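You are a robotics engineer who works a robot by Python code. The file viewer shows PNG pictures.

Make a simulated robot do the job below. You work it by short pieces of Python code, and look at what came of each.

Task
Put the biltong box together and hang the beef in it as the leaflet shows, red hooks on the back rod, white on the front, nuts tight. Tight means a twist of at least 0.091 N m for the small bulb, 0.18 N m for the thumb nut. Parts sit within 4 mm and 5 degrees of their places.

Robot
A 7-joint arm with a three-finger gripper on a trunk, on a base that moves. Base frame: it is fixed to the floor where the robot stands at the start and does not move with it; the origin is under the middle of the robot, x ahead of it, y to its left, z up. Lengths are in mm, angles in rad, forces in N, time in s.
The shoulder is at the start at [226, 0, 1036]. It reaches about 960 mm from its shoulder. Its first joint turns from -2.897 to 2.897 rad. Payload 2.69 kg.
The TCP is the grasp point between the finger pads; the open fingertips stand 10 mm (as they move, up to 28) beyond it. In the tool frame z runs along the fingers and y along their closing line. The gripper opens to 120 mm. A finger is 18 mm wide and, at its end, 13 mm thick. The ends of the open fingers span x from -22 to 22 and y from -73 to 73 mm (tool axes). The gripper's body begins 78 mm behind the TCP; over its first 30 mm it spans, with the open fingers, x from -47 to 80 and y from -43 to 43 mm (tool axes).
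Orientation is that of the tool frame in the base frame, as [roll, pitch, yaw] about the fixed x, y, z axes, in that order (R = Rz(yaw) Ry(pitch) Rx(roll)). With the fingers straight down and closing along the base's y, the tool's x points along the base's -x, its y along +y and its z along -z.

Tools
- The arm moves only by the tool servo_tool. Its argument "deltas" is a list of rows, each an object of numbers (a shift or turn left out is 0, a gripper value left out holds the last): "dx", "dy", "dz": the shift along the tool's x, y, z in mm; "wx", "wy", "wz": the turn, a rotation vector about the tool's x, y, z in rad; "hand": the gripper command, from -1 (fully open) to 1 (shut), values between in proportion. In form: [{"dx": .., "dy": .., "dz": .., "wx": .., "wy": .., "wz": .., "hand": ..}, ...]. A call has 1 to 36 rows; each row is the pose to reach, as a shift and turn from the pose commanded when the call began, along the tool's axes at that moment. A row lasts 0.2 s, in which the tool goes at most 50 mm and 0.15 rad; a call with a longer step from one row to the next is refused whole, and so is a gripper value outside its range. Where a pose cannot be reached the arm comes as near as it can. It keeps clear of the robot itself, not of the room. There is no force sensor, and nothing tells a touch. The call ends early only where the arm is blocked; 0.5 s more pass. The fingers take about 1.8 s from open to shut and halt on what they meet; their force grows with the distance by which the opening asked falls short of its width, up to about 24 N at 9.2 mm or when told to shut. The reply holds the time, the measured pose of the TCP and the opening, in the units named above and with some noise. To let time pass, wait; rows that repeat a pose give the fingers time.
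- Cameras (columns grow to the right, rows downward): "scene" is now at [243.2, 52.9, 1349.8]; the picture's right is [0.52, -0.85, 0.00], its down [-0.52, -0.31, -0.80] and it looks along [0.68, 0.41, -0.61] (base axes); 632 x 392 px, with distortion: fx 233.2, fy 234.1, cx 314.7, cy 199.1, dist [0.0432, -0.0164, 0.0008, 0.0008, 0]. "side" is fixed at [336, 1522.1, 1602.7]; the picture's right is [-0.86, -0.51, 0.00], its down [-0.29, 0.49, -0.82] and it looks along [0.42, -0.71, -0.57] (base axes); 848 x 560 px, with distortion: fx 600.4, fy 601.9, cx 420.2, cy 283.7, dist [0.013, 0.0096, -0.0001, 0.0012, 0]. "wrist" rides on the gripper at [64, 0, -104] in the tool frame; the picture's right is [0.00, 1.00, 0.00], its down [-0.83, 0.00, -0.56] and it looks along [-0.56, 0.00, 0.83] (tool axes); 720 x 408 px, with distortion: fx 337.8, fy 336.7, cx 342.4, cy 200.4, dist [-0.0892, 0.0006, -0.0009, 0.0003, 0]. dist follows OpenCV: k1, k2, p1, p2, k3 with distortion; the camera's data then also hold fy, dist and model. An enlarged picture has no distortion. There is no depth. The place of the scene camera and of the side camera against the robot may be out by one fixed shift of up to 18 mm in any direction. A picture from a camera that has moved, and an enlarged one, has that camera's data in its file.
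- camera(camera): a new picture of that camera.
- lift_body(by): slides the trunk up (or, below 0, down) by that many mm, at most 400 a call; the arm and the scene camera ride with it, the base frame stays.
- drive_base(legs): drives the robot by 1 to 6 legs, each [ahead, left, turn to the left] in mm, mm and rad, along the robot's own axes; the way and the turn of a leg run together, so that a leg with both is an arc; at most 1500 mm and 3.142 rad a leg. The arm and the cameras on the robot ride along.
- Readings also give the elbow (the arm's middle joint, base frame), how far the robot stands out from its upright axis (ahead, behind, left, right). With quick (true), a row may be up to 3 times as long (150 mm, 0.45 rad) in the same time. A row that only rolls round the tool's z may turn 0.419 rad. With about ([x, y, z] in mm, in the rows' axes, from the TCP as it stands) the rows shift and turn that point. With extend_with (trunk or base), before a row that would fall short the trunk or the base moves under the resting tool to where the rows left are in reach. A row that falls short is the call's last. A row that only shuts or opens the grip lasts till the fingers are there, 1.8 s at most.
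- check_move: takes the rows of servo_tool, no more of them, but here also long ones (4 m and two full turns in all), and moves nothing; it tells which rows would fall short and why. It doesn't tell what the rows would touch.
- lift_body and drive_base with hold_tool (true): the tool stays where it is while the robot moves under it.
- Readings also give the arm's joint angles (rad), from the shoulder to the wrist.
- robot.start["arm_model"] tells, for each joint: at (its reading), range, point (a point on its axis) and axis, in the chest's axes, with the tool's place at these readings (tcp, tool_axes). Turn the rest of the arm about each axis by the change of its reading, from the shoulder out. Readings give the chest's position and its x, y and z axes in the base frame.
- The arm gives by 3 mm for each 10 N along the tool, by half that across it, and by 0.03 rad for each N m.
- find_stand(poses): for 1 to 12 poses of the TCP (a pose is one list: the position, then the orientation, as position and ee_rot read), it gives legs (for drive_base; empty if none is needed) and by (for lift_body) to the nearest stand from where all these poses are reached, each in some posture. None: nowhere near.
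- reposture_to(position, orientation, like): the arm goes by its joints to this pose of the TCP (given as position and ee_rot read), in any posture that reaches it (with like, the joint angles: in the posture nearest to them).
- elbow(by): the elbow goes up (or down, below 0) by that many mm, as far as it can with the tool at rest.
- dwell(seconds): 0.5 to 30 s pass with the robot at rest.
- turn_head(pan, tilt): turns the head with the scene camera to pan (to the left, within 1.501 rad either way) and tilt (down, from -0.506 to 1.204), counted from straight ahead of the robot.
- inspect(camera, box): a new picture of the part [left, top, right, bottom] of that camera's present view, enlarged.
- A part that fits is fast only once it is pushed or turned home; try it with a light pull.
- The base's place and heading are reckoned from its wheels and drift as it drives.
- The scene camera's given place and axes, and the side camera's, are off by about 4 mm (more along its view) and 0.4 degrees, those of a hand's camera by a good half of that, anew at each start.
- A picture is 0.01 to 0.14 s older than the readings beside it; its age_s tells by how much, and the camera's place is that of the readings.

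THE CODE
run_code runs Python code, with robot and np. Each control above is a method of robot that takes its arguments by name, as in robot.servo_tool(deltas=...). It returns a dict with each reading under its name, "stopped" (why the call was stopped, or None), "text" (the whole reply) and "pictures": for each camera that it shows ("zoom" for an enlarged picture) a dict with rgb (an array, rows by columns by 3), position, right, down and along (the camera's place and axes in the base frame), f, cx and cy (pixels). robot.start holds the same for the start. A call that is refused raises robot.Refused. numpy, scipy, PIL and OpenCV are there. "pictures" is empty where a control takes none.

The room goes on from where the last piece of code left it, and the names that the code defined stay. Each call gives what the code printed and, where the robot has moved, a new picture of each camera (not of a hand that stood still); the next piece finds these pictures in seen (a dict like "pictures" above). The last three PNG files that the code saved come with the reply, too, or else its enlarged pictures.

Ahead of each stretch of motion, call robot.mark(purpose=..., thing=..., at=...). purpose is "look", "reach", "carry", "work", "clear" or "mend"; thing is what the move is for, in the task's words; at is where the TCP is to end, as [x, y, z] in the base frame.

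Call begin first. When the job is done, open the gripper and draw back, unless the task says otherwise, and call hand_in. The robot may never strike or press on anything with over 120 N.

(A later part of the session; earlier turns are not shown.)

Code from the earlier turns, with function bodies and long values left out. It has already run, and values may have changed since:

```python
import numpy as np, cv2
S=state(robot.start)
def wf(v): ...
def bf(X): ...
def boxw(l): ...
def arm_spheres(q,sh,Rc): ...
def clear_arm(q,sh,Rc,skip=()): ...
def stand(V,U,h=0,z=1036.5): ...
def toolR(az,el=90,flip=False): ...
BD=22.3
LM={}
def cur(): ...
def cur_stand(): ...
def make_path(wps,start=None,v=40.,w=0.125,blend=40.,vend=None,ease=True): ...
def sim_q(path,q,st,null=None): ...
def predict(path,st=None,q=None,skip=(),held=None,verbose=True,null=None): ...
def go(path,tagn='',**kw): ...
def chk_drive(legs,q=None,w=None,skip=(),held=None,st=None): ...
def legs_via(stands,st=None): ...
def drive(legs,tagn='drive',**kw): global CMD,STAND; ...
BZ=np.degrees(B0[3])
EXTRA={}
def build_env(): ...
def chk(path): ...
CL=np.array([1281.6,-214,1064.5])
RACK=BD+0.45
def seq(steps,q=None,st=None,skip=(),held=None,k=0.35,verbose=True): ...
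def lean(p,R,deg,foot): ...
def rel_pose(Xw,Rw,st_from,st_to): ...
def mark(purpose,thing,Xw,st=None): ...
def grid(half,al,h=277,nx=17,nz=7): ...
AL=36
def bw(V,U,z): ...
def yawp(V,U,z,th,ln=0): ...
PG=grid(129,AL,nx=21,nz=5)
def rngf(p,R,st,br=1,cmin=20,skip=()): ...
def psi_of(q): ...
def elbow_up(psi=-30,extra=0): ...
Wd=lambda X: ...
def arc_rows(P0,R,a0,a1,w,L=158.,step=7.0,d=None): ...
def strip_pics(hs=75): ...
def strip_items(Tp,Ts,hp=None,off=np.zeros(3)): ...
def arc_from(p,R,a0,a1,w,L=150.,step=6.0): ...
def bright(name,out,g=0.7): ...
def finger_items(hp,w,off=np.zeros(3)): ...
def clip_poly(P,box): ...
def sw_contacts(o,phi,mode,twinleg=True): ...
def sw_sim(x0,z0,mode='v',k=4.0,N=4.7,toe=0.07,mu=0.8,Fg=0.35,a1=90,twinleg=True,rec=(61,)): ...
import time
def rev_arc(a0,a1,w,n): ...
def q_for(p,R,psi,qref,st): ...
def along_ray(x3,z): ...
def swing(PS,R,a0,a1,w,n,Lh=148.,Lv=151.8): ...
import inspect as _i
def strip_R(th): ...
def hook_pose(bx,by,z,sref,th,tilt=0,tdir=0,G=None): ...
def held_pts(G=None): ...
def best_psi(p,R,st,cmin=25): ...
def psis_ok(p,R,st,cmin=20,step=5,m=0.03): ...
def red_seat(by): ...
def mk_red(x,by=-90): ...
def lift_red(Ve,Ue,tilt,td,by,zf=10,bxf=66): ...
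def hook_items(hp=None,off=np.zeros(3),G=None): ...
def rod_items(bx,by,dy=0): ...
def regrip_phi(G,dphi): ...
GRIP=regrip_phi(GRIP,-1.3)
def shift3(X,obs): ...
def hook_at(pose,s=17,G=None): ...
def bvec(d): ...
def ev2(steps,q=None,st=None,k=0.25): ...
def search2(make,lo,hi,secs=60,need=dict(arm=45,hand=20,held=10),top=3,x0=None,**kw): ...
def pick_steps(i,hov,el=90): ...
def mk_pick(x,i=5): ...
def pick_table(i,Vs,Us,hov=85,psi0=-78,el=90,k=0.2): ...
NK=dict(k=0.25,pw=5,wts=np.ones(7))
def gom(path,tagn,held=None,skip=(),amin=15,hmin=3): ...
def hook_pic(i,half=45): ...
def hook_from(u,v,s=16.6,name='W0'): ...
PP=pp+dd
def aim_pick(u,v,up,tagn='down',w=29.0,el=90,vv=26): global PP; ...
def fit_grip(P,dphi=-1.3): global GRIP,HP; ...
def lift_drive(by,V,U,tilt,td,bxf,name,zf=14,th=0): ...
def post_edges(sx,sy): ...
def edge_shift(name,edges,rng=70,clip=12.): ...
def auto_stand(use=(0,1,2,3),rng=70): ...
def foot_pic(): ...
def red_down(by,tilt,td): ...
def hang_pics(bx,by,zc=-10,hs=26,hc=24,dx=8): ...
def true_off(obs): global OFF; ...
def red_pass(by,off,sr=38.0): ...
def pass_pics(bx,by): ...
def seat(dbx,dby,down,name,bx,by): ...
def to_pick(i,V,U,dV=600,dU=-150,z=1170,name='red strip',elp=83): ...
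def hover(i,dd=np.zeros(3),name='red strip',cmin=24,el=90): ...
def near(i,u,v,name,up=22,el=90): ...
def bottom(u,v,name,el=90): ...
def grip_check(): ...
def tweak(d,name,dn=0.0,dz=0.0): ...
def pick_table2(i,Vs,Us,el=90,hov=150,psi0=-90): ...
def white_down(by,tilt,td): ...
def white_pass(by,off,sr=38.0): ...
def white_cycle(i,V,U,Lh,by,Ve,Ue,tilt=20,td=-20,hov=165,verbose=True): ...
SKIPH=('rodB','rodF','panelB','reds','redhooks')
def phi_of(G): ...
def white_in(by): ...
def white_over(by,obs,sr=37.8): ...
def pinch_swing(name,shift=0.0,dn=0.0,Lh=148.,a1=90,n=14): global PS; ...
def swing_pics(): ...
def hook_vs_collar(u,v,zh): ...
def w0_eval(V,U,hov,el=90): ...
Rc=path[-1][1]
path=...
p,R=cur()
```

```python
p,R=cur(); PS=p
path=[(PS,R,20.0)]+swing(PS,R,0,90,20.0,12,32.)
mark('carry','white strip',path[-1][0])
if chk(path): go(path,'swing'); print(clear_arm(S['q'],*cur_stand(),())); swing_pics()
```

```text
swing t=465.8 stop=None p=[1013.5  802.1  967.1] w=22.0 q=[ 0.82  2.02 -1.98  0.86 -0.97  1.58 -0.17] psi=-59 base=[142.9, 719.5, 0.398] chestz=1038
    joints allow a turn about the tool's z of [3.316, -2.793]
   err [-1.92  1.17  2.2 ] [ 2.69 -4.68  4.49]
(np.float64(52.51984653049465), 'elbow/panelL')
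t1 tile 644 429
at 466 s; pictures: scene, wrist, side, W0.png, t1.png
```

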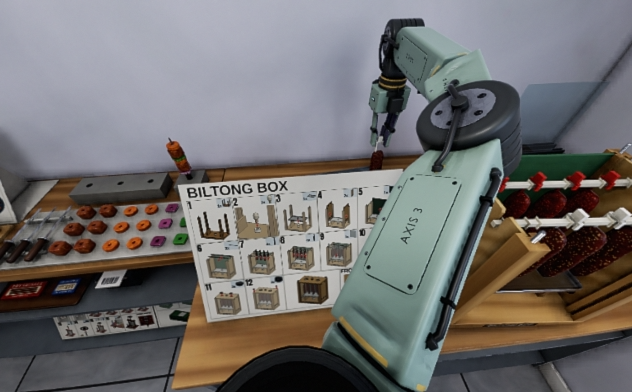

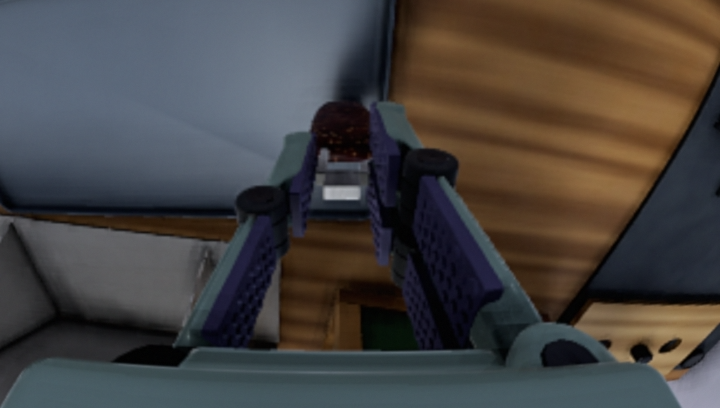

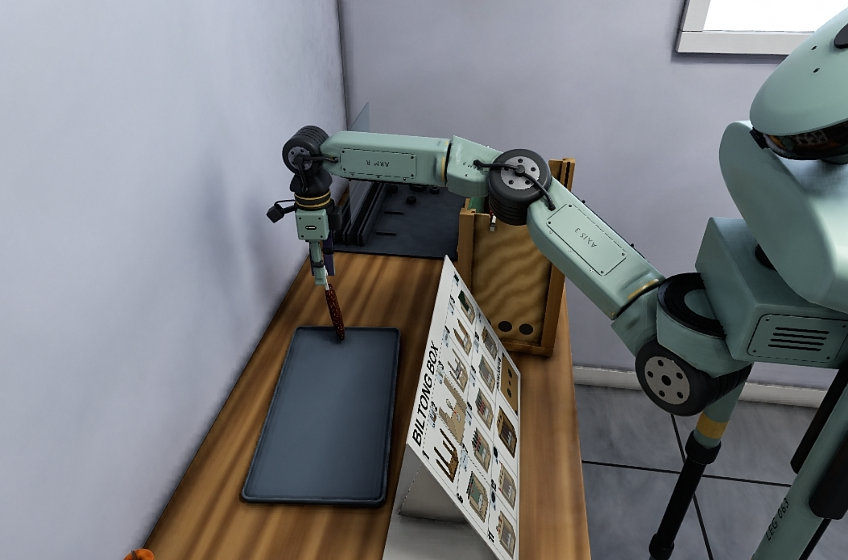

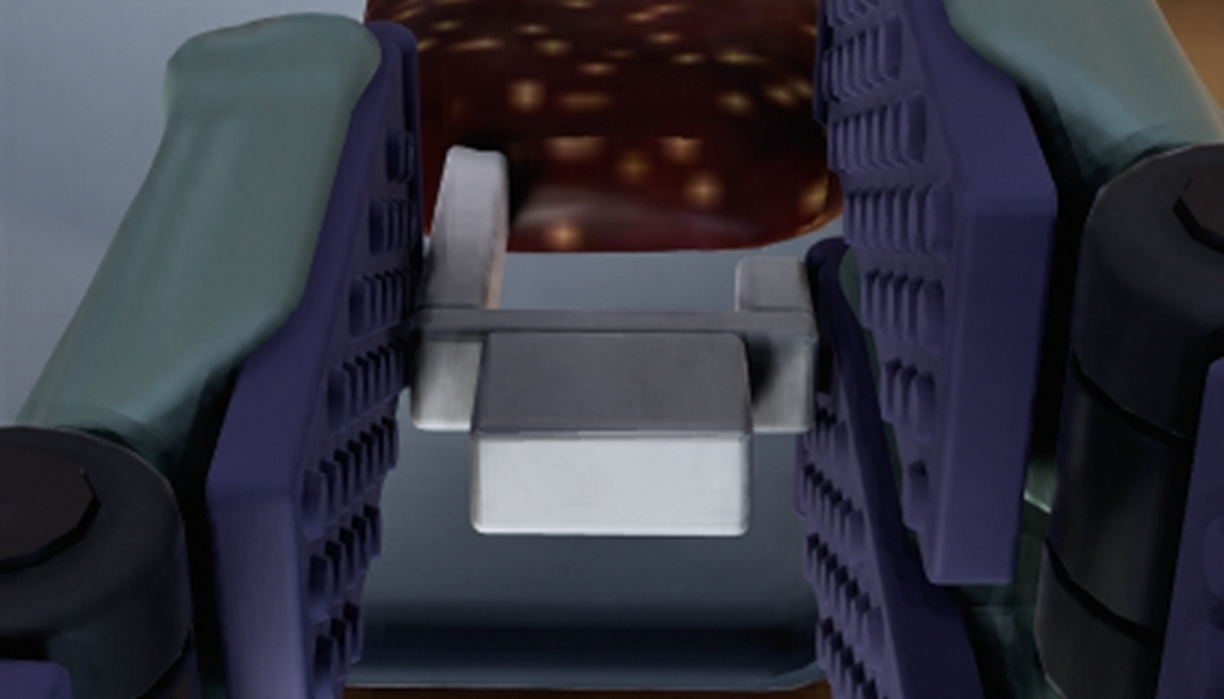

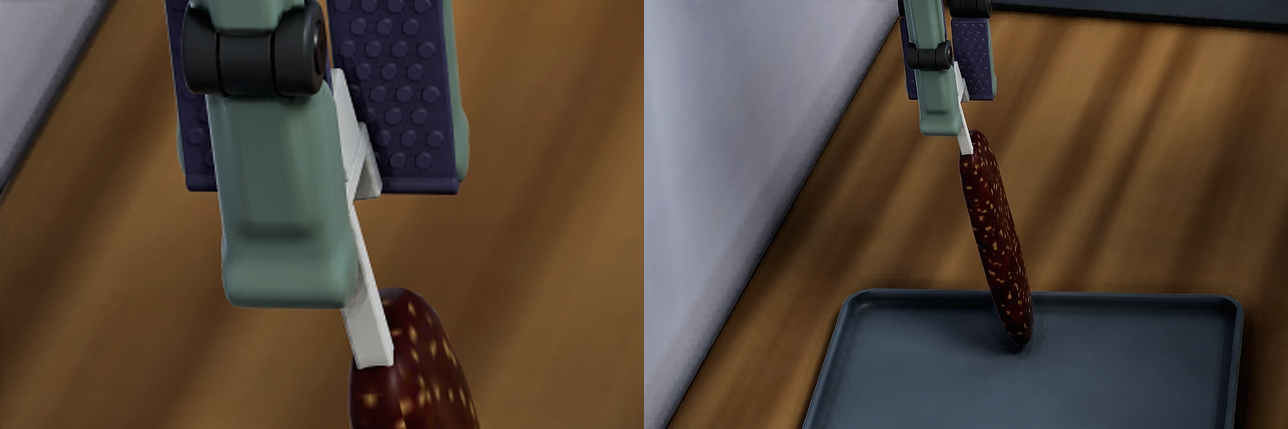

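```python
fit_grip([(470,432),(752,432),(471,534),(749,536),(816,337),(811,434),(411,430),(736,256),(804,256)],dphi=-1.0)
TILT=float(np.clip(26.5-(90-phi_of(GRIP)),16,24)); print('tilt',TILT)
if lift_drive(86,320,442,TILT,-20,-3,'white strip',zf=16):
    auto_stand(); foot_pic()
```

```text
pivot in tool [-6.62 -0.11 18.73] yaw -0.3 phi 82.0 res 2.4
  leg end [array([-5.1, 10.8, 27.5]), array([-10.5,  10.8,  26.7])]
tilt 17.499152329763135
  rows 14 arm 46 elbow/panelL @0 | hand 51 hand/wallB @1 | held 151 wallB @1 | lim 0.00 j2 @6  psi [-61, -66, -68, -71, -79, -86, -91] -93 q [ 1.16  2.16 -0.95  1.32 -1.36  1.88  0.44]
lift t=469.4 stop=None p=[ 865.   848.8 1277.8] w=22.0 q=[ 1.16  2.16 -0.95  1.31 -1.36  1.89  0.44] psi=-94 base=[143.0, 719.5, 0.398] chestz=1038
    joints allow a turn about the tool's z of [2.443, -3.316]
   err [-1.04 -1.19  1.14] [ 1.63 -0.64  3.04]
  drive: arm 83 upper/studFL @0 | hand 152 finger/studFL @9 | held 18 postBL @6 | base 54 end shoulder [320. 442.] -0.0
drive t=472.0 stop=None p=[ 655.6  583.  1277.9] w=22.0 q=[ 1.16  2.16 -0.95  1.31 -1.36  1.89  0.44] psi=-94 base=[-68.8, 450.0, 0.408] chestz=1037
   shoulder [ 321.99  442.99 1037.4 ] heading 0.3
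   B0 [-40.  -4.] 3.02   B1 [-33.  -1.] 3.01   B2 [-31.  -3.] 3.05   B3 [-28.  -2.] 3.33
  pnp [-0.52 -3.08  0.25] [-1.35 -0.36 -3.26] res px 1.4
  stand [ 320.34  440.34 1037.4 ]
  foot by readings [-1.95 86.45 17.19]
at 472 s; pictures: scene, wrist, side, posts.png, A1d.png
```

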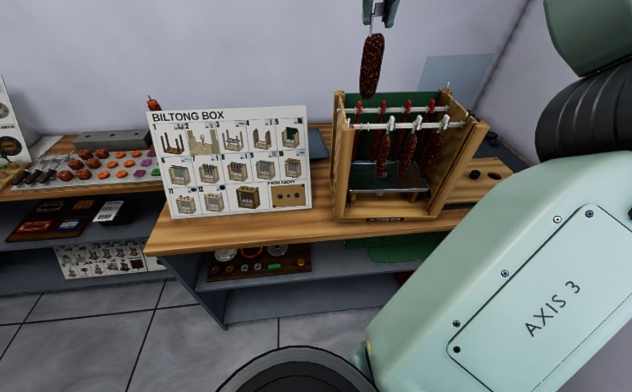

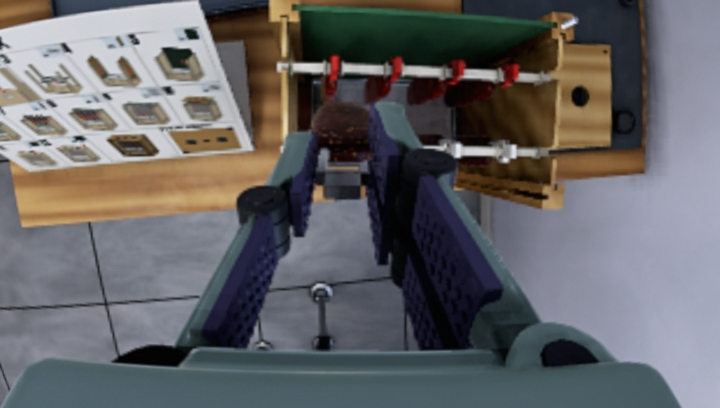

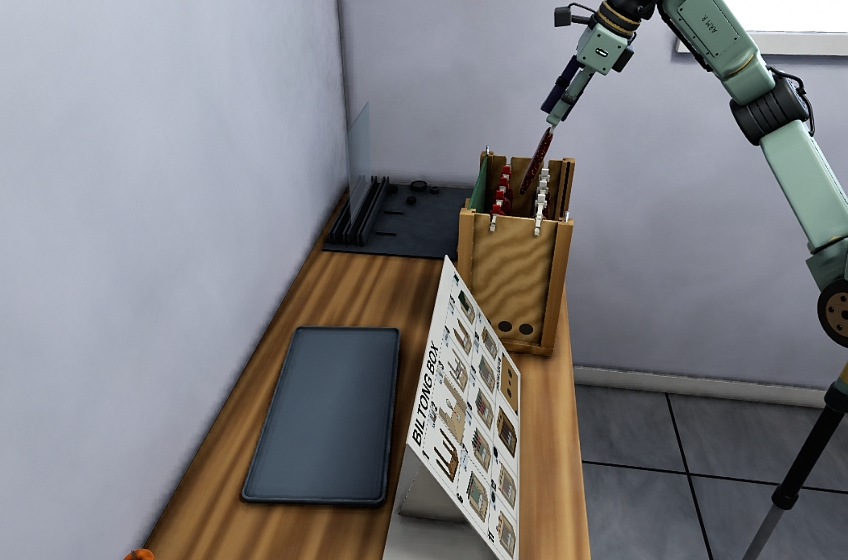

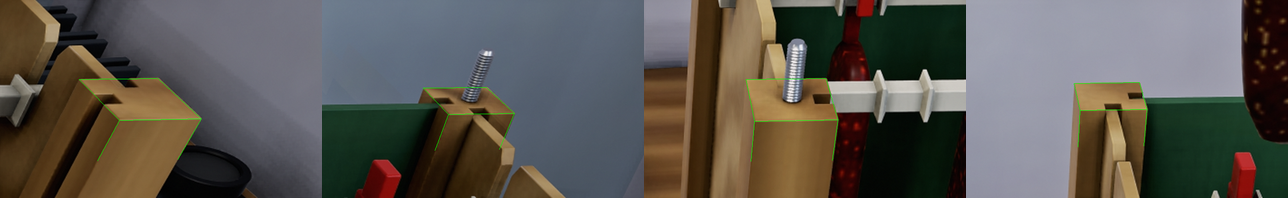

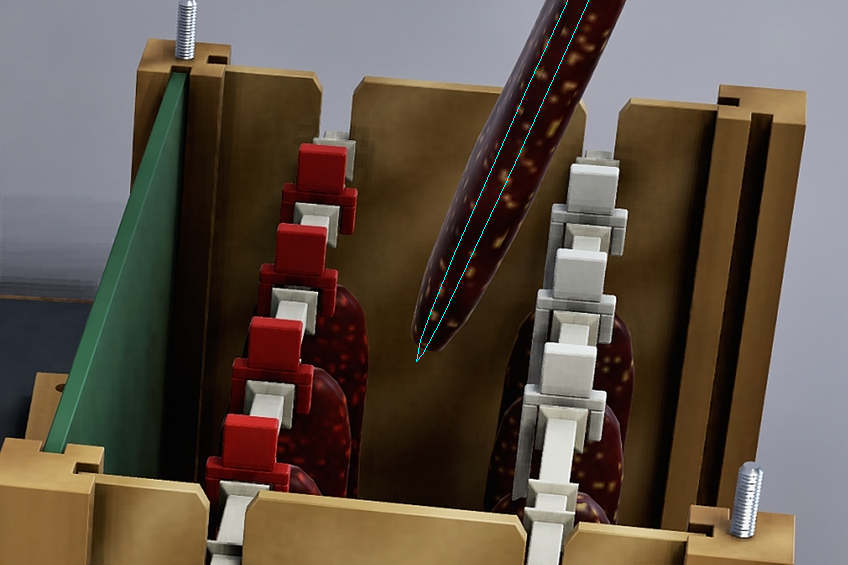

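```python
white_in(89.0)
```

```text
rows 9 arm 179 fore/studFL @8 | hand 24 finger/redhooks @8 | held 9 rodF @8 | lim 0.01 j2 @0  psi [-93, -93, -92, -91, -89, -88, -87, -86, -85] -85 q [ 1.04  2.04 -1.29  1.3  -1.32  1.88  1.21]
down t=474.8 stop=None p=[ 702.1  581.5 1121.5] w=22.0 q=[ 1.03  2.04 -1.29  1.29 -1.33  1.89  1.21] psi=-85 base=[-69.0, 449.7, 0.408] chestz=1037
    joints allow a turn about the tool's z of [1.745, -4.189]
   err [1.03 1.66 3.34] [-0.66 -1.8  -2.27]
t1 tile 645 429
hook s=17 by readings [-9.44 90.21 17.34]
at 475 s; pictures: scene, wrist, side, t1.png
```

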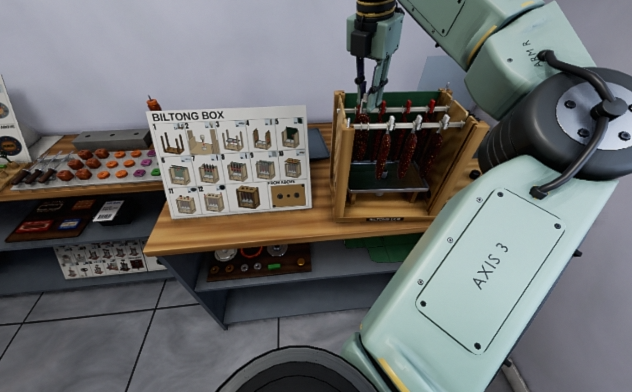

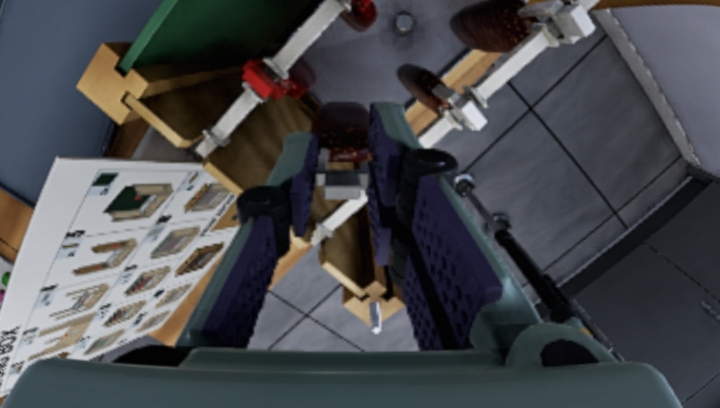

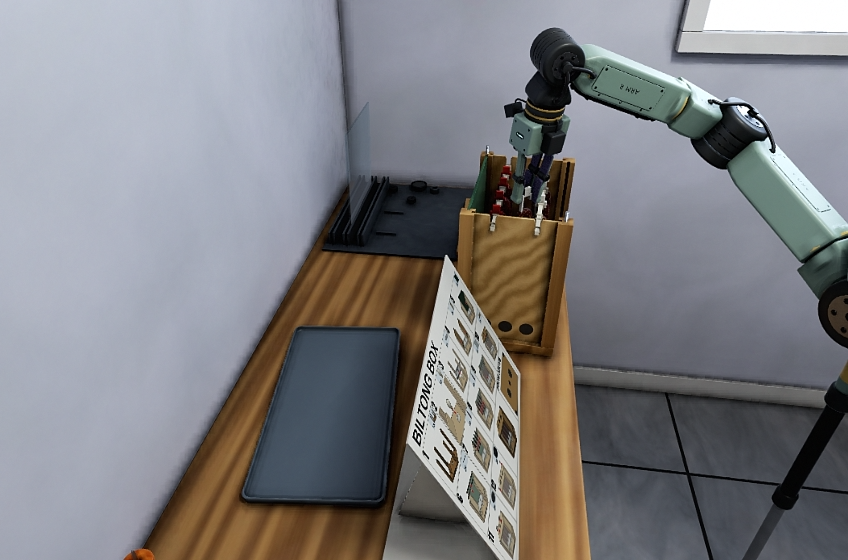

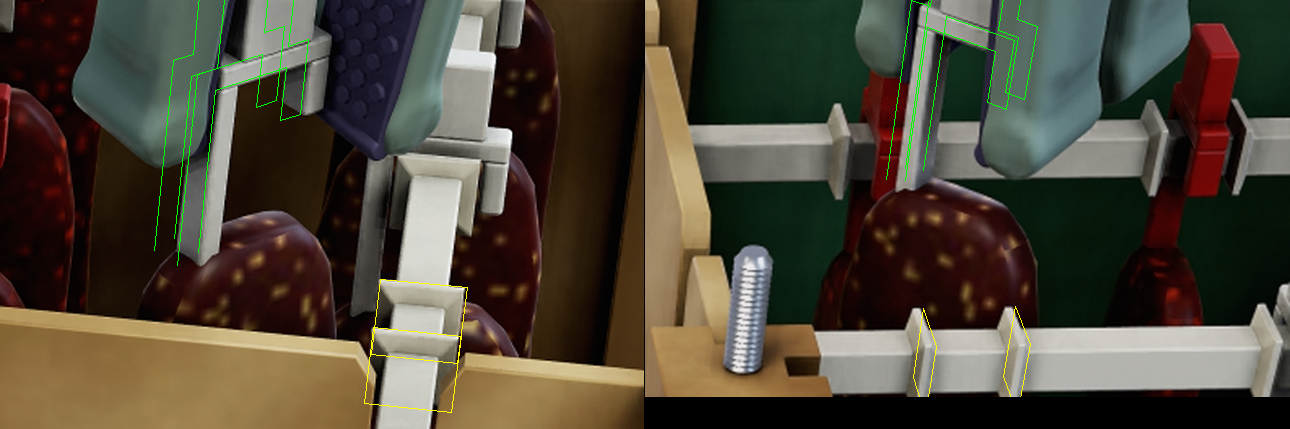

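```python
white_over(90.0,[('A0',22,-5),('B0',13,4)],sr=38.4)
```

```text
offset [-3.1  -1.53  0.53] res [-0.1 -0.7 -0.3  0.6]
  true hook [-12.55  88.68  17.87] true-cmd [-1.55 -0.32  3.87]
  rows 10 arm 163 fore/studFL @6 | hand 25 finger/postFL @9  | lim 0.09 j2 @9  psi [-84, -83, -82, -81, -80, -79, -79, -78, -78, -78] -78 q [ 1.08  2.08 -1.37  1.38 -1.24  1.9   2.02]
pass t=477.4 stop=None p=[ 671.   569.5 1100. ] w=22.0 q=[ 1.07  2.08 -1.36  1.37 -1.25  1.92  2.02] psi=-79 base=[-69.0, 449.7, 0.408] chestz=1036
    joints allow a turn about the tool's z of [0.873, -5.061]
   err [-1.06 -0.71  3.8 ] [-5.63  4.3   1.15]
t1 tile 648 429
hook s=17 by readings [-40.41  89.92  -4.17]
at 477 s; pictures: scene, wrist, side, t1.png
```

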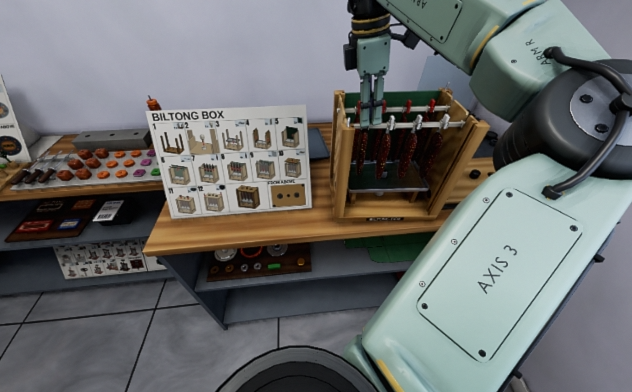

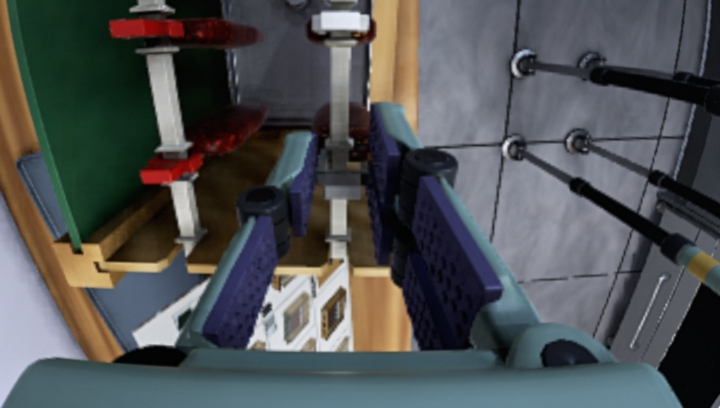

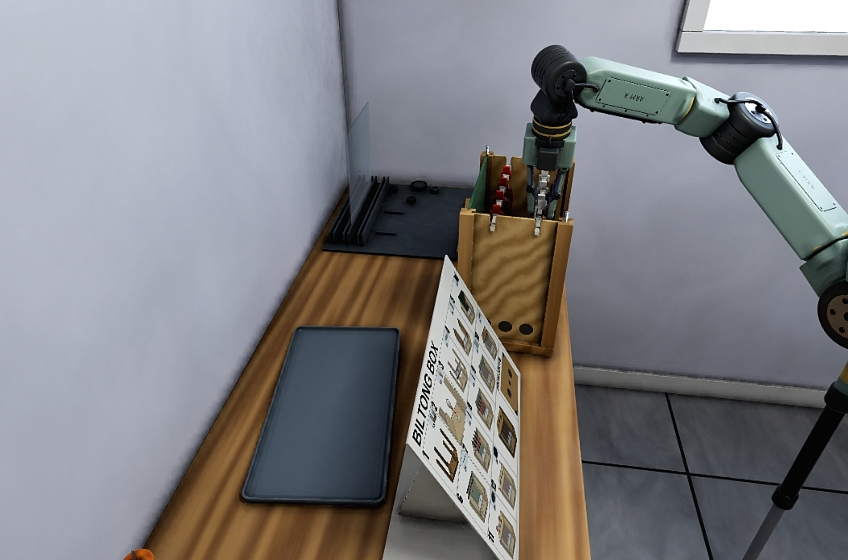

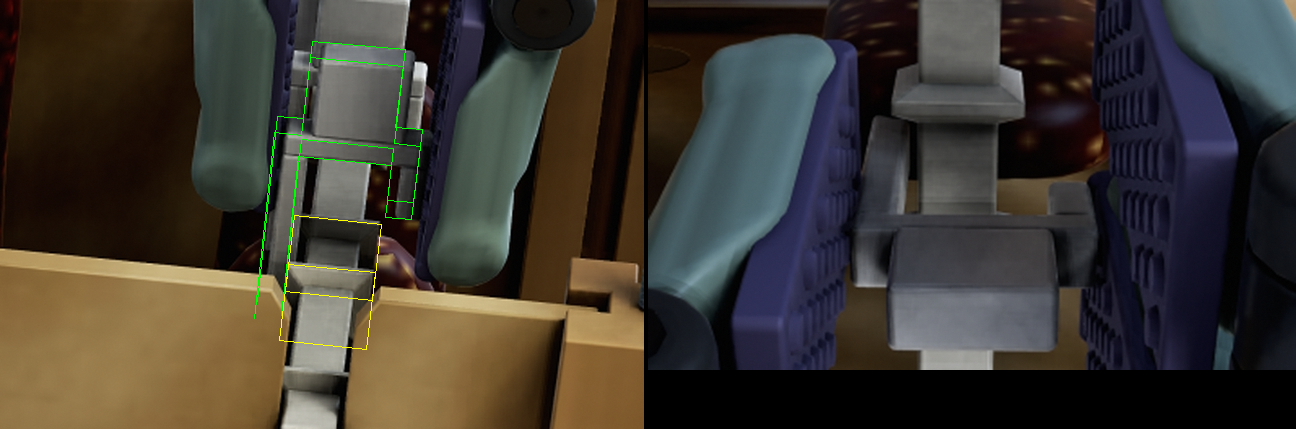

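```python
r=hook_vs_collar(958,122,-4.6)
if np.abs(r).max()<2.8: seat(0.7*r[0],0.5*r[1],17.8,'white strip',-40.4,89)
```

```text
slot centre from the hook: bx 1.5 by 1.3
seat t=478.3 stop=None p=[ 672.6  570.8 1082.5] w=22.0 q=[ 1.08  2.06 -1.37  1.41 -1.26  1.89  2.04] psi=-79 base=[-69.1, 449.7, 0.408] chestz=1036
    joints allow a turn about the tool's z of [0.873, -5.061]
   err [-0.22 -0.34  4.1 ] [-5.63  4.3   1.15]
open t=478.9 stop=None p=[ 673.2  573.  1081. ] w=30.7 q=[ 1.08  2.06 -1.37  1.41 -1.25  1.89  2.04] psi=-79 base=[-69.1, 449.7, 0.408] chestz=1036
    joints allow a turn about the tool's z of [0.873, -5.061]
   err [0.38 1.86 2.6 ] [-5.63  4.3   1.15]
t1 tile 432 282
at 479 s; pictures: scene, wrist, side, t1.png
```

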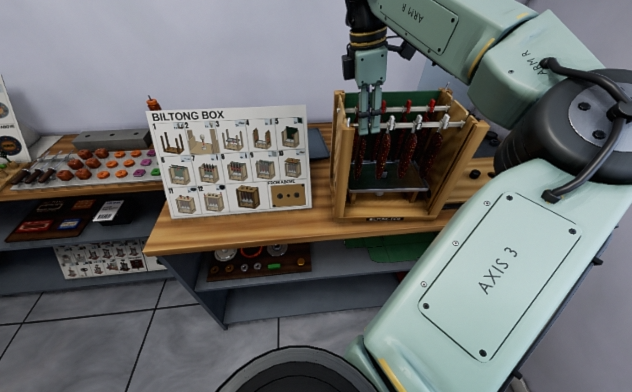

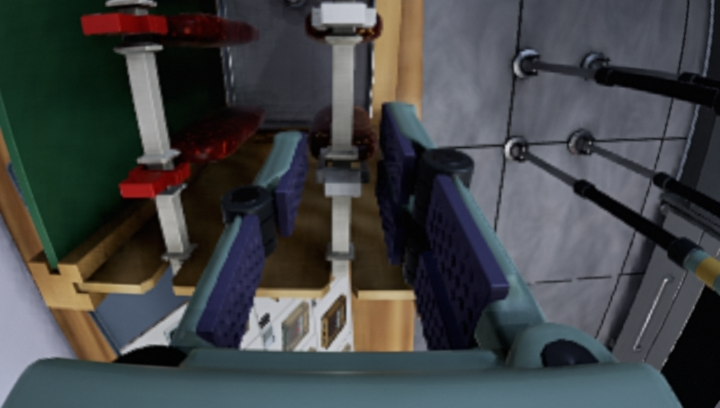

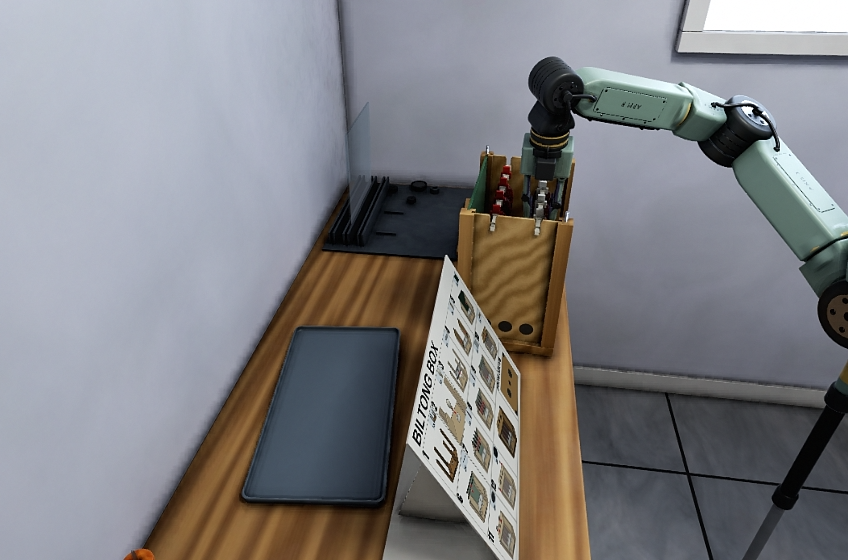

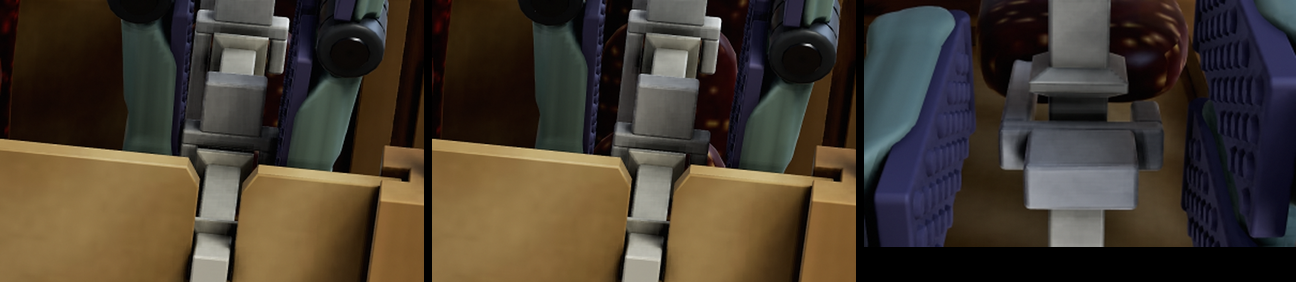

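```python
EXTRA['whites']=(-61,-19,-99,97,-187,-48); EXTRA['whitehooks']=(-52,-29,-95,93,-48,-5); build_env()
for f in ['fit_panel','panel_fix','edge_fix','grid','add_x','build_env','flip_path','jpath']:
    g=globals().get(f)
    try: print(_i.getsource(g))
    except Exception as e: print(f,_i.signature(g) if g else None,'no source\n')
print(RACK,AL,CL,BD,BZ,PG.shape,PG.min(0),PG.max(0)); print({k:(np.round(bf(v),1) if np.size(v)==3 else v) for k,v in LM.items()})
```

```text
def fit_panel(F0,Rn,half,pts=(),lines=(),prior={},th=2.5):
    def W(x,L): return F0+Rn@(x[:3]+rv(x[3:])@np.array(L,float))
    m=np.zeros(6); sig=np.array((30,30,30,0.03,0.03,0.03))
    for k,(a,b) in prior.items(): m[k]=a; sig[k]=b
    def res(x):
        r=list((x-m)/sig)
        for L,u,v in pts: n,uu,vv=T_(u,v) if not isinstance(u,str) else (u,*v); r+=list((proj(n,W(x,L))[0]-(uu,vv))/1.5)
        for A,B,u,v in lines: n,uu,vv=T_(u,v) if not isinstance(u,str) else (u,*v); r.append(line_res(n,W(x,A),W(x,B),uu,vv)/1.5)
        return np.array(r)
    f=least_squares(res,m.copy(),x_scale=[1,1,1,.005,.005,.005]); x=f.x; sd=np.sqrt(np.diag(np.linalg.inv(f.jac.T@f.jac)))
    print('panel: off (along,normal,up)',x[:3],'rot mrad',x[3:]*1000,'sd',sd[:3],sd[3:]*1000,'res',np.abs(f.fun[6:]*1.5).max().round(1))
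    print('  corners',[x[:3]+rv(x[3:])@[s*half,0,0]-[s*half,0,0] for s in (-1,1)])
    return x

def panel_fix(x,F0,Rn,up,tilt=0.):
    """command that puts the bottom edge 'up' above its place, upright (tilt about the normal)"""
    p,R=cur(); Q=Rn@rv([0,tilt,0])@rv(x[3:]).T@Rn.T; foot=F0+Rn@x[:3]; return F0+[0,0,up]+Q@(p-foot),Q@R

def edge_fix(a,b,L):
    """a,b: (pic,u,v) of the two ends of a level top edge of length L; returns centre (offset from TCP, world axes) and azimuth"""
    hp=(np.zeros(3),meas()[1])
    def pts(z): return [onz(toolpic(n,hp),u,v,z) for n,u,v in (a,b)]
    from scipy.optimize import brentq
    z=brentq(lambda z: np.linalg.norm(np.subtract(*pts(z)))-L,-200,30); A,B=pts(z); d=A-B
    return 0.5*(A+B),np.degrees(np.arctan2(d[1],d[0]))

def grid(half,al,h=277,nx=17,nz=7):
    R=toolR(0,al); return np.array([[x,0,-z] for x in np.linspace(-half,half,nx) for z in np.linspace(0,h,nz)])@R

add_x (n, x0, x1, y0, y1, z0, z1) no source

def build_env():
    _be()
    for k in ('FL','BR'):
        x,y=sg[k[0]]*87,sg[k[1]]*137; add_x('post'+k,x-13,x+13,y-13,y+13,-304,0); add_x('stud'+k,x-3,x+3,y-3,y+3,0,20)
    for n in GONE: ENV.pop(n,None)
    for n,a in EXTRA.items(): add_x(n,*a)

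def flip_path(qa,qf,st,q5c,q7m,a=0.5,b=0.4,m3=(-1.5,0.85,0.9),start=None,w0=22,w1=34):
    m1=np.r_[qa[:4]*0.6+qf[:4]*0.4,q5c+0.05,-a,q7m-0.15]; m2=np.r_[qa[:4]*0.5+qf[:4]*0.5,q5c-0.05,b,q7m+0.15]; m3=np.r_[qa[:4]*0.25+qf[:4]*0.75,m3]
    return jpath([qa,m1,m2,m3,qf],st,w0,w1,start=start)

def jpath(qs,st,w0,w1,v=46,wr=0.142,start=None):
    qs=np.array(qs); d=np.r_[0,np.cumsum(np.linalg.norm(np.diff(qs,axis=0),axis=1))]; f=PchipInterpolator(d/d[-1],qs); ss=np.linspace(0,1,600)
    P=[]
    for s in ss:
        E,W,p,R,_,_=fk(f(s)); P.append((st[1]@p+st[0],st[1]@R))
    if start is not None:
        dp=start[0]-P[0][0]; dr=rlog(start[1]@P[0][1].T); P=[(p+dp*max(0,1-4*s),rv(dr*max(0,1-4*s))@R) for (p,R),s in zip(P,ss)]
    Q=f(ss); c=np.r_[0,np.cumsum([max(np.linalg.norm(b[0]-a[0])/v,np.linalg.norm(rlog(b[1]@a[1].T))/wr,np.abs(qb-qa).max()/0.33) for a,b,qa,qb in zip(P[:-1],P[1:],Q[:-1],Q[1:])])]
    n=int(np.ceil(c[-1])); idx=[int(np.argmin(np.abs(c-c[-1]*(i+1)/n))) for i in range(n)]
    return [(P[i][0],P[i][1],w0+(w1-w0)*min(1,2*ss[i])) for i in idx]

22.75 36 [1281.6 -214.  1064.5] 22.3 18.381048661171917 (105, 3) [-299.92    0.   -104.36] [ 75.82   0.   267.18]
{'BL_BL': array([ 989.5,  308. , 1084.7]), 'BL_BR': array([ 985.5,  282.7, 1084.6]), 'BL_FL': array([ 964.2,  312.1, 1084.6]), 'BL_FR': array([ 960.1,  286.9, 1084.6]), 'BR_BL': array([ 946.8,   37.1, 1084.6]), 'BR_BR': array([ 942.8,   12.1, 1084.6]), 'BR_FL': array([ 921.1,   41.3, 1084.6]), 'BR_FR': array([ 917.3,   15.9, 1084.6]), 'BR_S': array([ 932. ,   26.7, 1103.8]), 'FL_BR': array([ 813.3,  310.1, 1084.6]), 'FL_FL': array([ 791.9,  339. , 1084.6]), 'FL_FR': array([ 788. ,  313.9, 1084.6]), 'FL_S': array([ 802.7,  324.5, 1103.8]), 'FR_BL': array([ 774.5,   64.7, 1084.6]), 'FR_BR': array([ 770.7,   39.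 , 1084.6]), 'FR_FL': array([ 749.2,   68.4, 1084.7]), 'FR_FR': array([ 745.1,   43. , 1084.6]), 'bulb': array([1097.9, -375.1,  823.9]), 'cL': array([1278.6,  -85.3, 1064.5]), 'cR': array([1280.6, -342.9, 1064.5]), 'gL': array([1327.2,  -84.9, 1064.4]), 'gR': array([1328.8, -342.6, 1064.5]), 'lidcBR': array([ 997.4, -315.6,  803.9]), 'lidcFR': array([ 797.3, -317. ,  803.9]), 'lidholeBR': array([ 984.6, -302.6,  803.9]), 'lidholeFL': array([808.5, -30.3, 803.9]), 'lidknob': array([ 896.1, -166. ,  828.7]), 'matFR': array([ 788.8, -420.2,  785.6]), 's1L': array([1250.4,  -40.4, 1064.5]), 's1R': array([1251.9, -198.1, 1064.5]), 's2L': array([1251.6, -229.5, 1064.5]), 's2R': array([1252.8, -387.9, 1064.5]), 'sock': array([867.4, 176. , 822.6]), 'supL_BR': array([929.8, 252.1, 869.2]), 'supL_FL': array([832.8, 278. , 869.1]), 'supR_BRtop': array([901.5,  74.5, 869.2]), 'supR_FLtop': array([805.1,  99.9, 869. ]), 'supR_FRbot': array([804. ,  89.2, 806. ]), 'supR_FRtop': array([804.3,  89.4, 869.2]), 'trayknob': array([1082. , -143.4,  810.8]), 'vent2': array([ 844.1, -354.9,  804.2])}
at 479 s; pictures: none, as the robot has not moved
```

```python
t0=time.time()
def both(az,el,st,zs=(315,150,-2)):
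    return [rngf(boxw([-87.14,0,z]),toolR(BZ+az,el),st,cmin=25) for z in zs]
for el in (36,45):
  for az in (-90,90):
    print('az',az,'el',el)
    for V in (250,330,410,490):
        for U in ((200,300,400,500,600) if az<0 else (-60,60,180,300)):
            r=both(az,el,stand(V,U))
            if '.' not in r: print('  ',(V,U),r)
print(time.time()-t0)
```

```text
az -90 el 36
az 90 el 36
   (250, -60) ['-165:-145 q7 -0.6', '-165:-80 q7 -0.4', '-170:-65 q7 -0.5']
   (330, -60) ['-155:-115 q7 -0.2', '-160:-80 q7 -0.2', '-165:-70 q7 -0.3']
   (330, 60) ['-150:-115 q7 -0.4', '-160:-80 q7 -0.4', '-160:-70 q7 -0.5']
   (330, 180) ['-130:-120 q7 -0.6', '-150:-85 q7 -0.7', '-155:-75 q7 -0.7']
   (410, -60) ['-155:-110 q7 -0.0', '-160:-80 q7 -0.0', '-165:-70 q7 -0.1']
   (410, 60) ['-155:-110 q7 -0.2', '-165:-90 q7 -0.2', '-165:-80 q7 -0.3']
   (410, 180) ['-145:-115 q7 -0.4', '-160:-100 q7 -0.4', '-160:-80 q7 -0.6']
   (490, -60) ['-155:-110 q7 0.2', '-160:-80 q7 0.2', '-160:-70 q7 0.1']
   (490, 60) ['-165:-110 q7 -0.0', '-165:-100 q7 -0.0', '-165:-80 q7 -0.2']
   (490, 180) ['-160:-125 q7 -0.2', '-165:-100 q7 -0.4', '-165:-80 q7 -0.6']
az -90 el 45
az 90 el 45
   (330, -60) ['-135:-135 q7 -0.3', '-150:-85 q7 -0.2', '-155:-70 q7 -0.2']
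   (410, -60) ['-140:-125 q7 -0.0', '-150:-85 q7 -0.0', '-150:-70 q7 -0.0']
   (410, 60) ['-135:-125 q7 -0.2', '-150:-85 q7 -0.3', '-150:-80 q7 -0.3']
   (490, -60) ['-140:-120 q7 0.2', '-150:-80 q7 0.2', '-150:-70 q7 0.2']
   (490, 60) ['-145:-120 q7 -0.0', '-155:-95 q7 -0.0', '-155:-85 q7 -0.1']
   (490, 180) ['-135:-125 q7 -0.3', '-155:-105 q7 -0.3', '-155:-85 q7 -0.5']
3.4080100059509277
at 479 s; pictures: none, as the robot has not moved
```

```python
import types
fs=[(k,v) for k,v in globals().items() if isinstance(v,types.FunctionType) and v.__code__.co_filename.startswith('code')]
print(sorted([(int(v.__code__.co_filename[4:]),k) for k,v in fs]))
```

```text
[(2, 'zoom'), (10, 'vline'), (11, 'on_axis'), (12, 'sheet'), (13, 'mdl'), (20, 'short'), (21, 'smap'), (21, 'span'), (22, 'rng'), (22, 'tilted'), (24, 'miss'), (25, 'sim_legs'), (29, 'state'), (31, 'ob'), (32, 'fitbox'), (33, '_be'), (37, 'ZT_'), (37, 'ZW'), (37, 'pads'), (38, 'grip'), (38, 'sync'), (39, 'bulb_items'), (43, 'q_elbow'), (47, 'nudge'), (48, 'bulbview'), (49, 'track'), (50, 'raw'), (50, 'roll_rows'), (51, 'frame_moved'), (51, 'stroke'), (55, 'rngs'), (56, 'ik_at'), (56, 'tray_pts'), (57, 'chk_drive'), (57, 'drive'), (57, 'joint_path'), (57, 'legs_via'), (59, 'eul'), (59, 'reposture'), (60, 'jline'), (62, 'cost'), (68, 'box_from_side'), (69, 'q_swivel'), (70, 'dpsi'), (71, 'tool_from'), (72, 'swap_path'), (74, 'fit_null'), (75, 'wzoom'), (76, 'see_level'), (83, 'build_env'), (85, 'chk'), (86, 'tray_fit'), (88, 'body_ok'), (88, 'rng2'), (89, 'panel_pts'), (89, 'seq'), (90, 'best_margin'), (91, 'evalseq'), (91, 'lean'), (91, 'search'), (92, 'do'), (93, 'panel_top'), (93, 'spt'), (94, 'corr_target'), (95, 'lift_wps'), (95, 'mk'), (97, 'corners'), (97, 'look_posts'), (98, 'T_'), (98, 'box_t'), (98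, 'panel_fix'), (98, 'pc'), (98, 'pnp_t'), (101, 'fit_panel'), (109, 'sheetf'), (112, 'outline'), (113, 'rel_pose'), (115, 'mk_s2'), (116, 'mark'), (117, 'edge_items'), (119, 'edge_fix'), (136, 'green_pose'), (136, 'grid'), (138, 'bw'), (139, 'mk_in'), (139, 'yawp'), (140, 'show'), (141, 'flipq'), (141, 'g'), (141, 'jpath'), (142, 'flip_path'), (147, 'TT'), (147, 'pnp_s'), (153, 'mk_out'), (157, 'cornersB'), (158, 'pnp2'), (161, 'Wp'), (166, 'rngf'), (167, 'mk_rods'), (167, 'rod_grip'), (167, 'rod_pts'), (167, 'seatpose'), (168, 'look4'), (171, 'fit_rod'), (172, 'goto_rel'), (174, 'notch_pics'), (176, 'gnames'), (191, 'hang_R'), (192, 'best_pick'), (195, 'rotcrop'), (197, 'zmax'), (198, 'pickpose'), (198, 'seq2'), (199, 'psi_of'), (199, 'swivel'), (200, 'q_at'), (200, 'scan_pick'), (201, 'elbow_up'), (203, 'sl'), (204, 'hook_pics'), (205, 'Wd'), (205, 'fit_hook'), (205, 'strip_pts'), (206, 'arc_rows'), (207, 'strip_pics'), (208, 'strip_items'), (210, 'arc_from'), (210, 'bright'), (214, 'finger_items'), (215, 'clip_poly'), (215, 'sw_contacts'), (215, 'sw_sim'), (218, 'rev_arc'), (219, 'q_for'), (224, 'along_ray'), (226, 'swing'), (233, 'best_psi'), (233, 'held_pts'), (233, 'hook_pose'), (233, 'strip_R'), (234, 'psis_ok'), (235, 'red_seat'), (237, 'mk_red'), (238, 'lift_red'), (242, 'hook_items'), (242, 'rod_items'), (243, 'regrip_phi'), (245, 'bvec'), (245, 'hook_at'), (245, 'shift3'), (248, 'ev2'), (248, 'mk_pick'), (248, 'pick_steps'), (248, 'search2'), (249, 'pick_table'), (251, 'gom'), (251, 'hook_pic'), (252, 'hook_from'), (253, 'aim_pick'), (257, 'fit_grip'), (258, 'auto_stand'), (258, 'edge_shift'), (258, 'foot_pic'), (258, 'lift_drive'), (258, 'post_edges'), (259, 'hang_pics'), (259, 'red_down'), (260, 'pass_pics'), (260, 'red_pass'), (260, 'true_off'), (261, 'seat'),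 (262, 'hover'), (262, 'to_pick'), (263, 'near'), (264, 'bottom'), (268, 'grip_check'), (275, 'tweak'), (281, 'pick_table2'), (282, 'white_cycle'), (282, 'white_down'), (282, 'white_pass'), (287, 'phi_of'), (288, 'white_in'), (289, 'white_over'), (294, 'pinch_swing'), (294, 'swing_pics'), (307, 'hook_vs_collar'), (308, 'w0_eval'), (321, 'both')]
at 479 s; pictures: none, as the robot has not moved
```

```python
CLp=wf(CL); CLR=toolR(RACK-90,36); Rb=toolR(BZ+90,36); PG=grid(129,36)
st1=stand(600,-30,0,1038); q_pick=None
print(rngf(CLp,CLR,st1,skip=('clear',)), rngf(CLp,CLR,stand(600,60),skip=('clear',)), rngf(CLp,CLR,stand(620,-80),skip=('clear',)))
def mk_cin(x):
    h0,dV,dU,Vv,Uv,V1,U1=x; p,R=cur(); st0=cur_stand(); sv=bf(st0[0])
    return [('h',None,SKIPH+('whites','whitehooks')),('m',[(p+[0,0,48],R,30),(bw(sv[0]+dV,sv[1]+dU,h0),toolR(RACK-90,45),26)],dict(v=35,blend=25)),('h',None,()),('d',[(Vv,Uv),(V1,U1)]),('h',None,('clear',)),
            ('m',[(CLp+bw(-10,25,80),CLR,26),(CLp+[0,0,44],CLR,26)]),('m',[(CLp,CLR,26)],dict(v=20))]
xin=search2(mk_cin,[1150,450,-220,340,0,570,-70],[1260,660,-60,600,300,622,30],secs=60,need=dict(arm=40,hand=22,held=0))
qp,stp=seq(mk_cin(xin),k=0.25)
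```

```text
-85:-35 q7 1.7 . -65:-40 q7 1.9
943 25.8 [1150.  641. -165.  466.   12.  601.  -37.] {'rows': 25.22, 'arm': 40.14, 'hand': 21.44, 'held': 1000000000.0, 'short': 0.01, 'body': 0.0, 'lim': 0.0}
943 25.8 [1154.  649. -165.  501.   22.  602.  -37.] {'rows': 25.22, 'arm': 40.42, 'hand': 21.44, 'held': 1000000000.0, 'short': 0.0, 'body': 0.0, 'lim': 0.0}
943 25.8 [1150.  641. -165.  482.    9.  602.  -37.] {'rows': 25.22, 'arm': 40.4, 'hand': 21.44, 'held': 1000000000.0, 'short': 0.01, 'body': 0.0, 'lim': 0.0}
  rows 8 arm 115 fore/studFL @7 | hand 21 finger/postFL @0  | lim 0.00 j2 @3  psi [-79, -77, -74, -71, -69, -67, -65, -64] -64 q [ 0.38  2.11 -1.84  0.72 -1.83  1.97  1.63]
  drive: arm 57 upper/postFR @19 | hand 36 finger/panelB @0  | base 44 end shoulder [601.38 -36.73] 0.0
  rows 4 arm 40 upper/postFR @2 | hand 55 hand/wallB @3  | lim 0.05 j6 @0  psi [-63, -63, -62, -63] -63 q [ 0.26  1.99 -1.94  0.57 -2.    1.88  1.6 ]
  rows 4 arm 45 upper/postFR @0 | hand 55 hand/wallB @3  | lim 0.12 j6 @1  psi [-63, -64, -64, -64] -64 q [ 0.33  1.95 -1.92  0.72 -2.    1.88  1.71]
at 479 s; pictures: none, as the robot has not moved
```

```python
def panel_vs_arm(q,st):
    L,N,p,R=arm_spheres(q,*st); return L,N
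def mk_cout(x,st1=None,gp_=None,gR_=None,full=True):
    V2,U2,a0,b0,t0,a1,b1,z1,a2,b2,z2,t2=x
    st1=st1 or stp; gp_=CLp if gp_ is None else gp_; gR_=CLR if gR_ is None else gR_
    u1,R1=lean(gp_+[0,0,50]+bw(-1,0,0),gR_,0.0,bw(CL[0],CL[1],830))
    hi,Rh=rel_pose(boxw([-87.14,0,277+38]),Rb,st1,stand(V2,U2,0,st1[0][2]))
    s=[('h',PG,('rack','clear')),('m',[(gp_+[0,0,14],gR_,0),(u1,R1,0),yawp(a0,b0,1135,t0),yawp(a1,b1,z1,70),yawp(a2,b2,z2,t2),(hi,Rh,0)],dict(blend=14,v=36))]
    return s+([('d',[(V2,U2)]),('h',None,()),('m',[(boxw([-87.14,0,282]),Rb,0)]),('m',[(boxw([-87.14,0,0]),Rb,0)],dict(v=30))] if full else [])
xo=search2(mk_cout,[380,-60,1180,-240,5,1050,-260,1150,950,-220,1250,105],[520,200,1270,-140,35,1200,-100,1360,1150,40,1420,150],secs=110,need=dict(arm=40,hand=25,held=22),q=qp,st=stp)
seq(mk_cout(xo),q=qp,st=stp,k=0.25)
```

```text
454 53.8 [ 520.  -36. 1201. -141.   26. 1071. -113. 1247. 1117.   40. 1416.  118.] {'rows': 42.36, 'arm': 47.94, 'hand': 16.86, 'held': 18.68, 'short': 0.01, 'body': 0.0, 'lim': 0.0}
454 53.8 [ 520.  -36. 1209. -159.   26. 1071. -113. 1247. 1117.   40. 1416.  118.] {'rows': 42.36, 'arm': 47.94, 'hand': 16.86, 'held': 18.68, 'short': 0.01, 'body': 0.0, 'lim': 0.0}
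454 53.8 [ 520.  -36. 1204. -141.   26. 1050. -124. 1247. 1117.   40. 1416.  118.] {'rows': 42.36, 'arm': 47.91, 'hand': 16.86, 'held': 18.68, 'short': 0.01, 'body': 0.0, 'lim': 0.0}
  rows 28 arm 48 upper/postFR @0 | hand 55 hand/wallB @0 | held 26 studBR @22 | lim 0.00 j2 @5  psi [-64, -64, -76, -92, -106, -123, -131] -131 q [ 0.55  2.02 -0.37  1.59 -0.93  1.64  0.21]
  drive: arm 76 upper/postFR @0 | hand 289 finger/whitehooks @3 | held 19 studFL @9 | base 52 end shoulder [520.   -36.32] 0.0
  rows 2 arm 118 upper/postFR @0 | hand 257 finger/whitehooks @1  | lim 0.19 j2 @0  psi [-130, -130] -130 q [ 0.58  1.95 -0.38  1.71 -0.93  1.6   0.23]
  rows 11 arm 92 fore/postFR @10 | hand 17 finger/whitehooks @10  | lim 0.09 j4 @10  psi [-129, -129, -128, -127, -127, -126, -125, -125, -124, -124, -124] -124 q [ 0.84  1.36 -0.73  2.48 -1.18  1.31  0.2 ]
at 479 s; pictures: none, as the robot has not moved
```

```python
xo=search2(mk_cout,[440,10,1180,-240,5,1050,-260,1150,950,-220,1250,105],[465,60,1270,-140,35,1200,-100,1360,1150,60,1430,150],secs=90,need=dict(arm=40,hand=15,held=19),q=qp,st=stp,x0=[455,30,1205,-150,26,1071,-113,1247,1100,30,1416,120])
qe,ste=seq(mk_cout(xo),q=qp,st=stp,k=0.25)
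L,N,p,R=arm_spheres(qp,*stp); print(np.shape(L),type(N))
```

```text
414 43.7 [ 465.   10. 1232. -174.   23. 1200. -117. 1342.  950.   60. 1411.  128.] {'rows': 43.4, 'arm': 47.88, 'hand': 16.86, 'held': 18.68, 'short': 0.01, 'body': 0.0, 'lim': 0.0}
414 43.7 [ 465.   10. 1230. -174.   18. 1198. -100. 1342.  950.   60. 1406.  128.] {'rows': 43.4, 'arm': 47.94, 'hand': 16.86, 'held': 18.68, 'short': 0.01, 'body': 0.0, 'lim': 0.0}
414 43.7 [ 465.   10. 1232. -180.   22. 1199. -100. 1327.  950.   60. 1405.  128.] {'rows': 43.4, 'arm': 47.92, 'hand': 16.86, 'held': 18.68, 'short': 0.01, 'body': 0.0, 'lim': 0.0}
  rows 28 arm 48 upper/postFR @0 | hand 55 hand/wallB @0 | held 26 studBR @18 | lim 0.00 j2 @6  psi [-64, -64, -80, -99, -113, -125, -134] -135 q [ 0.63  1.98 -0.4   1.48 -0.9   1.7   0.03]
  drive: arm 82 upper/postFR @0 | hand 287 finger/studBR @0 | held 19 studFL @9 | base 58 end shoulder [465.  10.] 0.0
  rows 2 arm 128 upper/postFR @0 | hand 257 finger/whitehooks @1  | lim 0.22 j2 @0  psi [-134, -134] -134 q [ 0.67  1.91 -0.42  1.6  -0.89  1.65  0.04]
  rows 11 arm 89 fore/postFR @10 | hand 17 finger/whitehooks @10  | lim 0.23 j4 @10  psi [-133, -132, -131, -130, -130, -129, -128, -128, -127, -127, -126] -126 q [ 0.96  1.32 -0.78  2.34 -1.1   1.36 -0.05]
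(18, 4) <class 'list'>
at 479 s; pictures: none, as the robot has not moved
```

```python
steps=mk_cin([1170,635,-165,470,15,600,-35]); seq(steps,k=0.25)
path=make_path(steps[1][1],**steps[1][2]); mark('clear','white strip',path[-1][0])
if gom(path,'out',skip=steps[0][2]):
    L=legs_via([(470,15),(600,-35)]); chk_drive(L); mark('reach','clear front panel',CLp)
    if chk_drive.res>22: drive(L)
```

```text
rows 8 arm 125 elbow/studFL @7 | hand 21 finger/postFL @0  | lim 0.00 j2 @3 SHORT 6 @4 psi [-79, -77, -74, -72, -69, -67, -65, -65] -65 q [ 0.37  2.13 -1.83  0.69 -1.84  1.99  1.6 ]
  drive: arm 56 upper/postFR @19 | hand 55 finger/panelB @0  | base 45 end shoulder [600. -35.] 0.0
  rows 4 arm 38 upper/postFR @2 | hand 55 hand/wallB @3  | lim 0.04 j6 @0  psi [-64, -63, -63, -63] -63 q [ 0.25  1.98 -1.94  0.55 -2.01  1.88  1.58]
  rows 4 arm 43 upper/postFR @0 | hand 55 hand/wallB @3  | lim 0.13 j6 @1  psi [-64, -64, -64, -64] -64 q [ 0.32  1.95 -1.91  0.7  -2.01  1.88  1.7 ]
  rows 8 arm 125 elbow/studFL @7 | hand 21 finger/postFL @0  | lim 0.00 j2 @3 SHORT 6 @4 psi [-79, -78, -74, -72, -70, -67, -65, -65] -65 q [ 0.37  2.13 -1.83  0.69 -1.84  1.99  1.6 ]
  check: would fall short: row 5, 6, 7 (row 5: joint 2, 6 at its end (1 is at the shoulder); short by 27.0 mm and 0.122 rad; another posture of the arm reaches the last pose; with extend_with the robot looks for a place from which the rows are in reach)
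NOT RUN {'arm': np.float64(125.13526142126545), 'hand': np.float64(20.91769268420752), 'held': 1000000000.0, 'short': np.float64(5.586808742084508), 'lim': np.float64(0.0)}
at 479 s; pictures: scene, wrist, side
```

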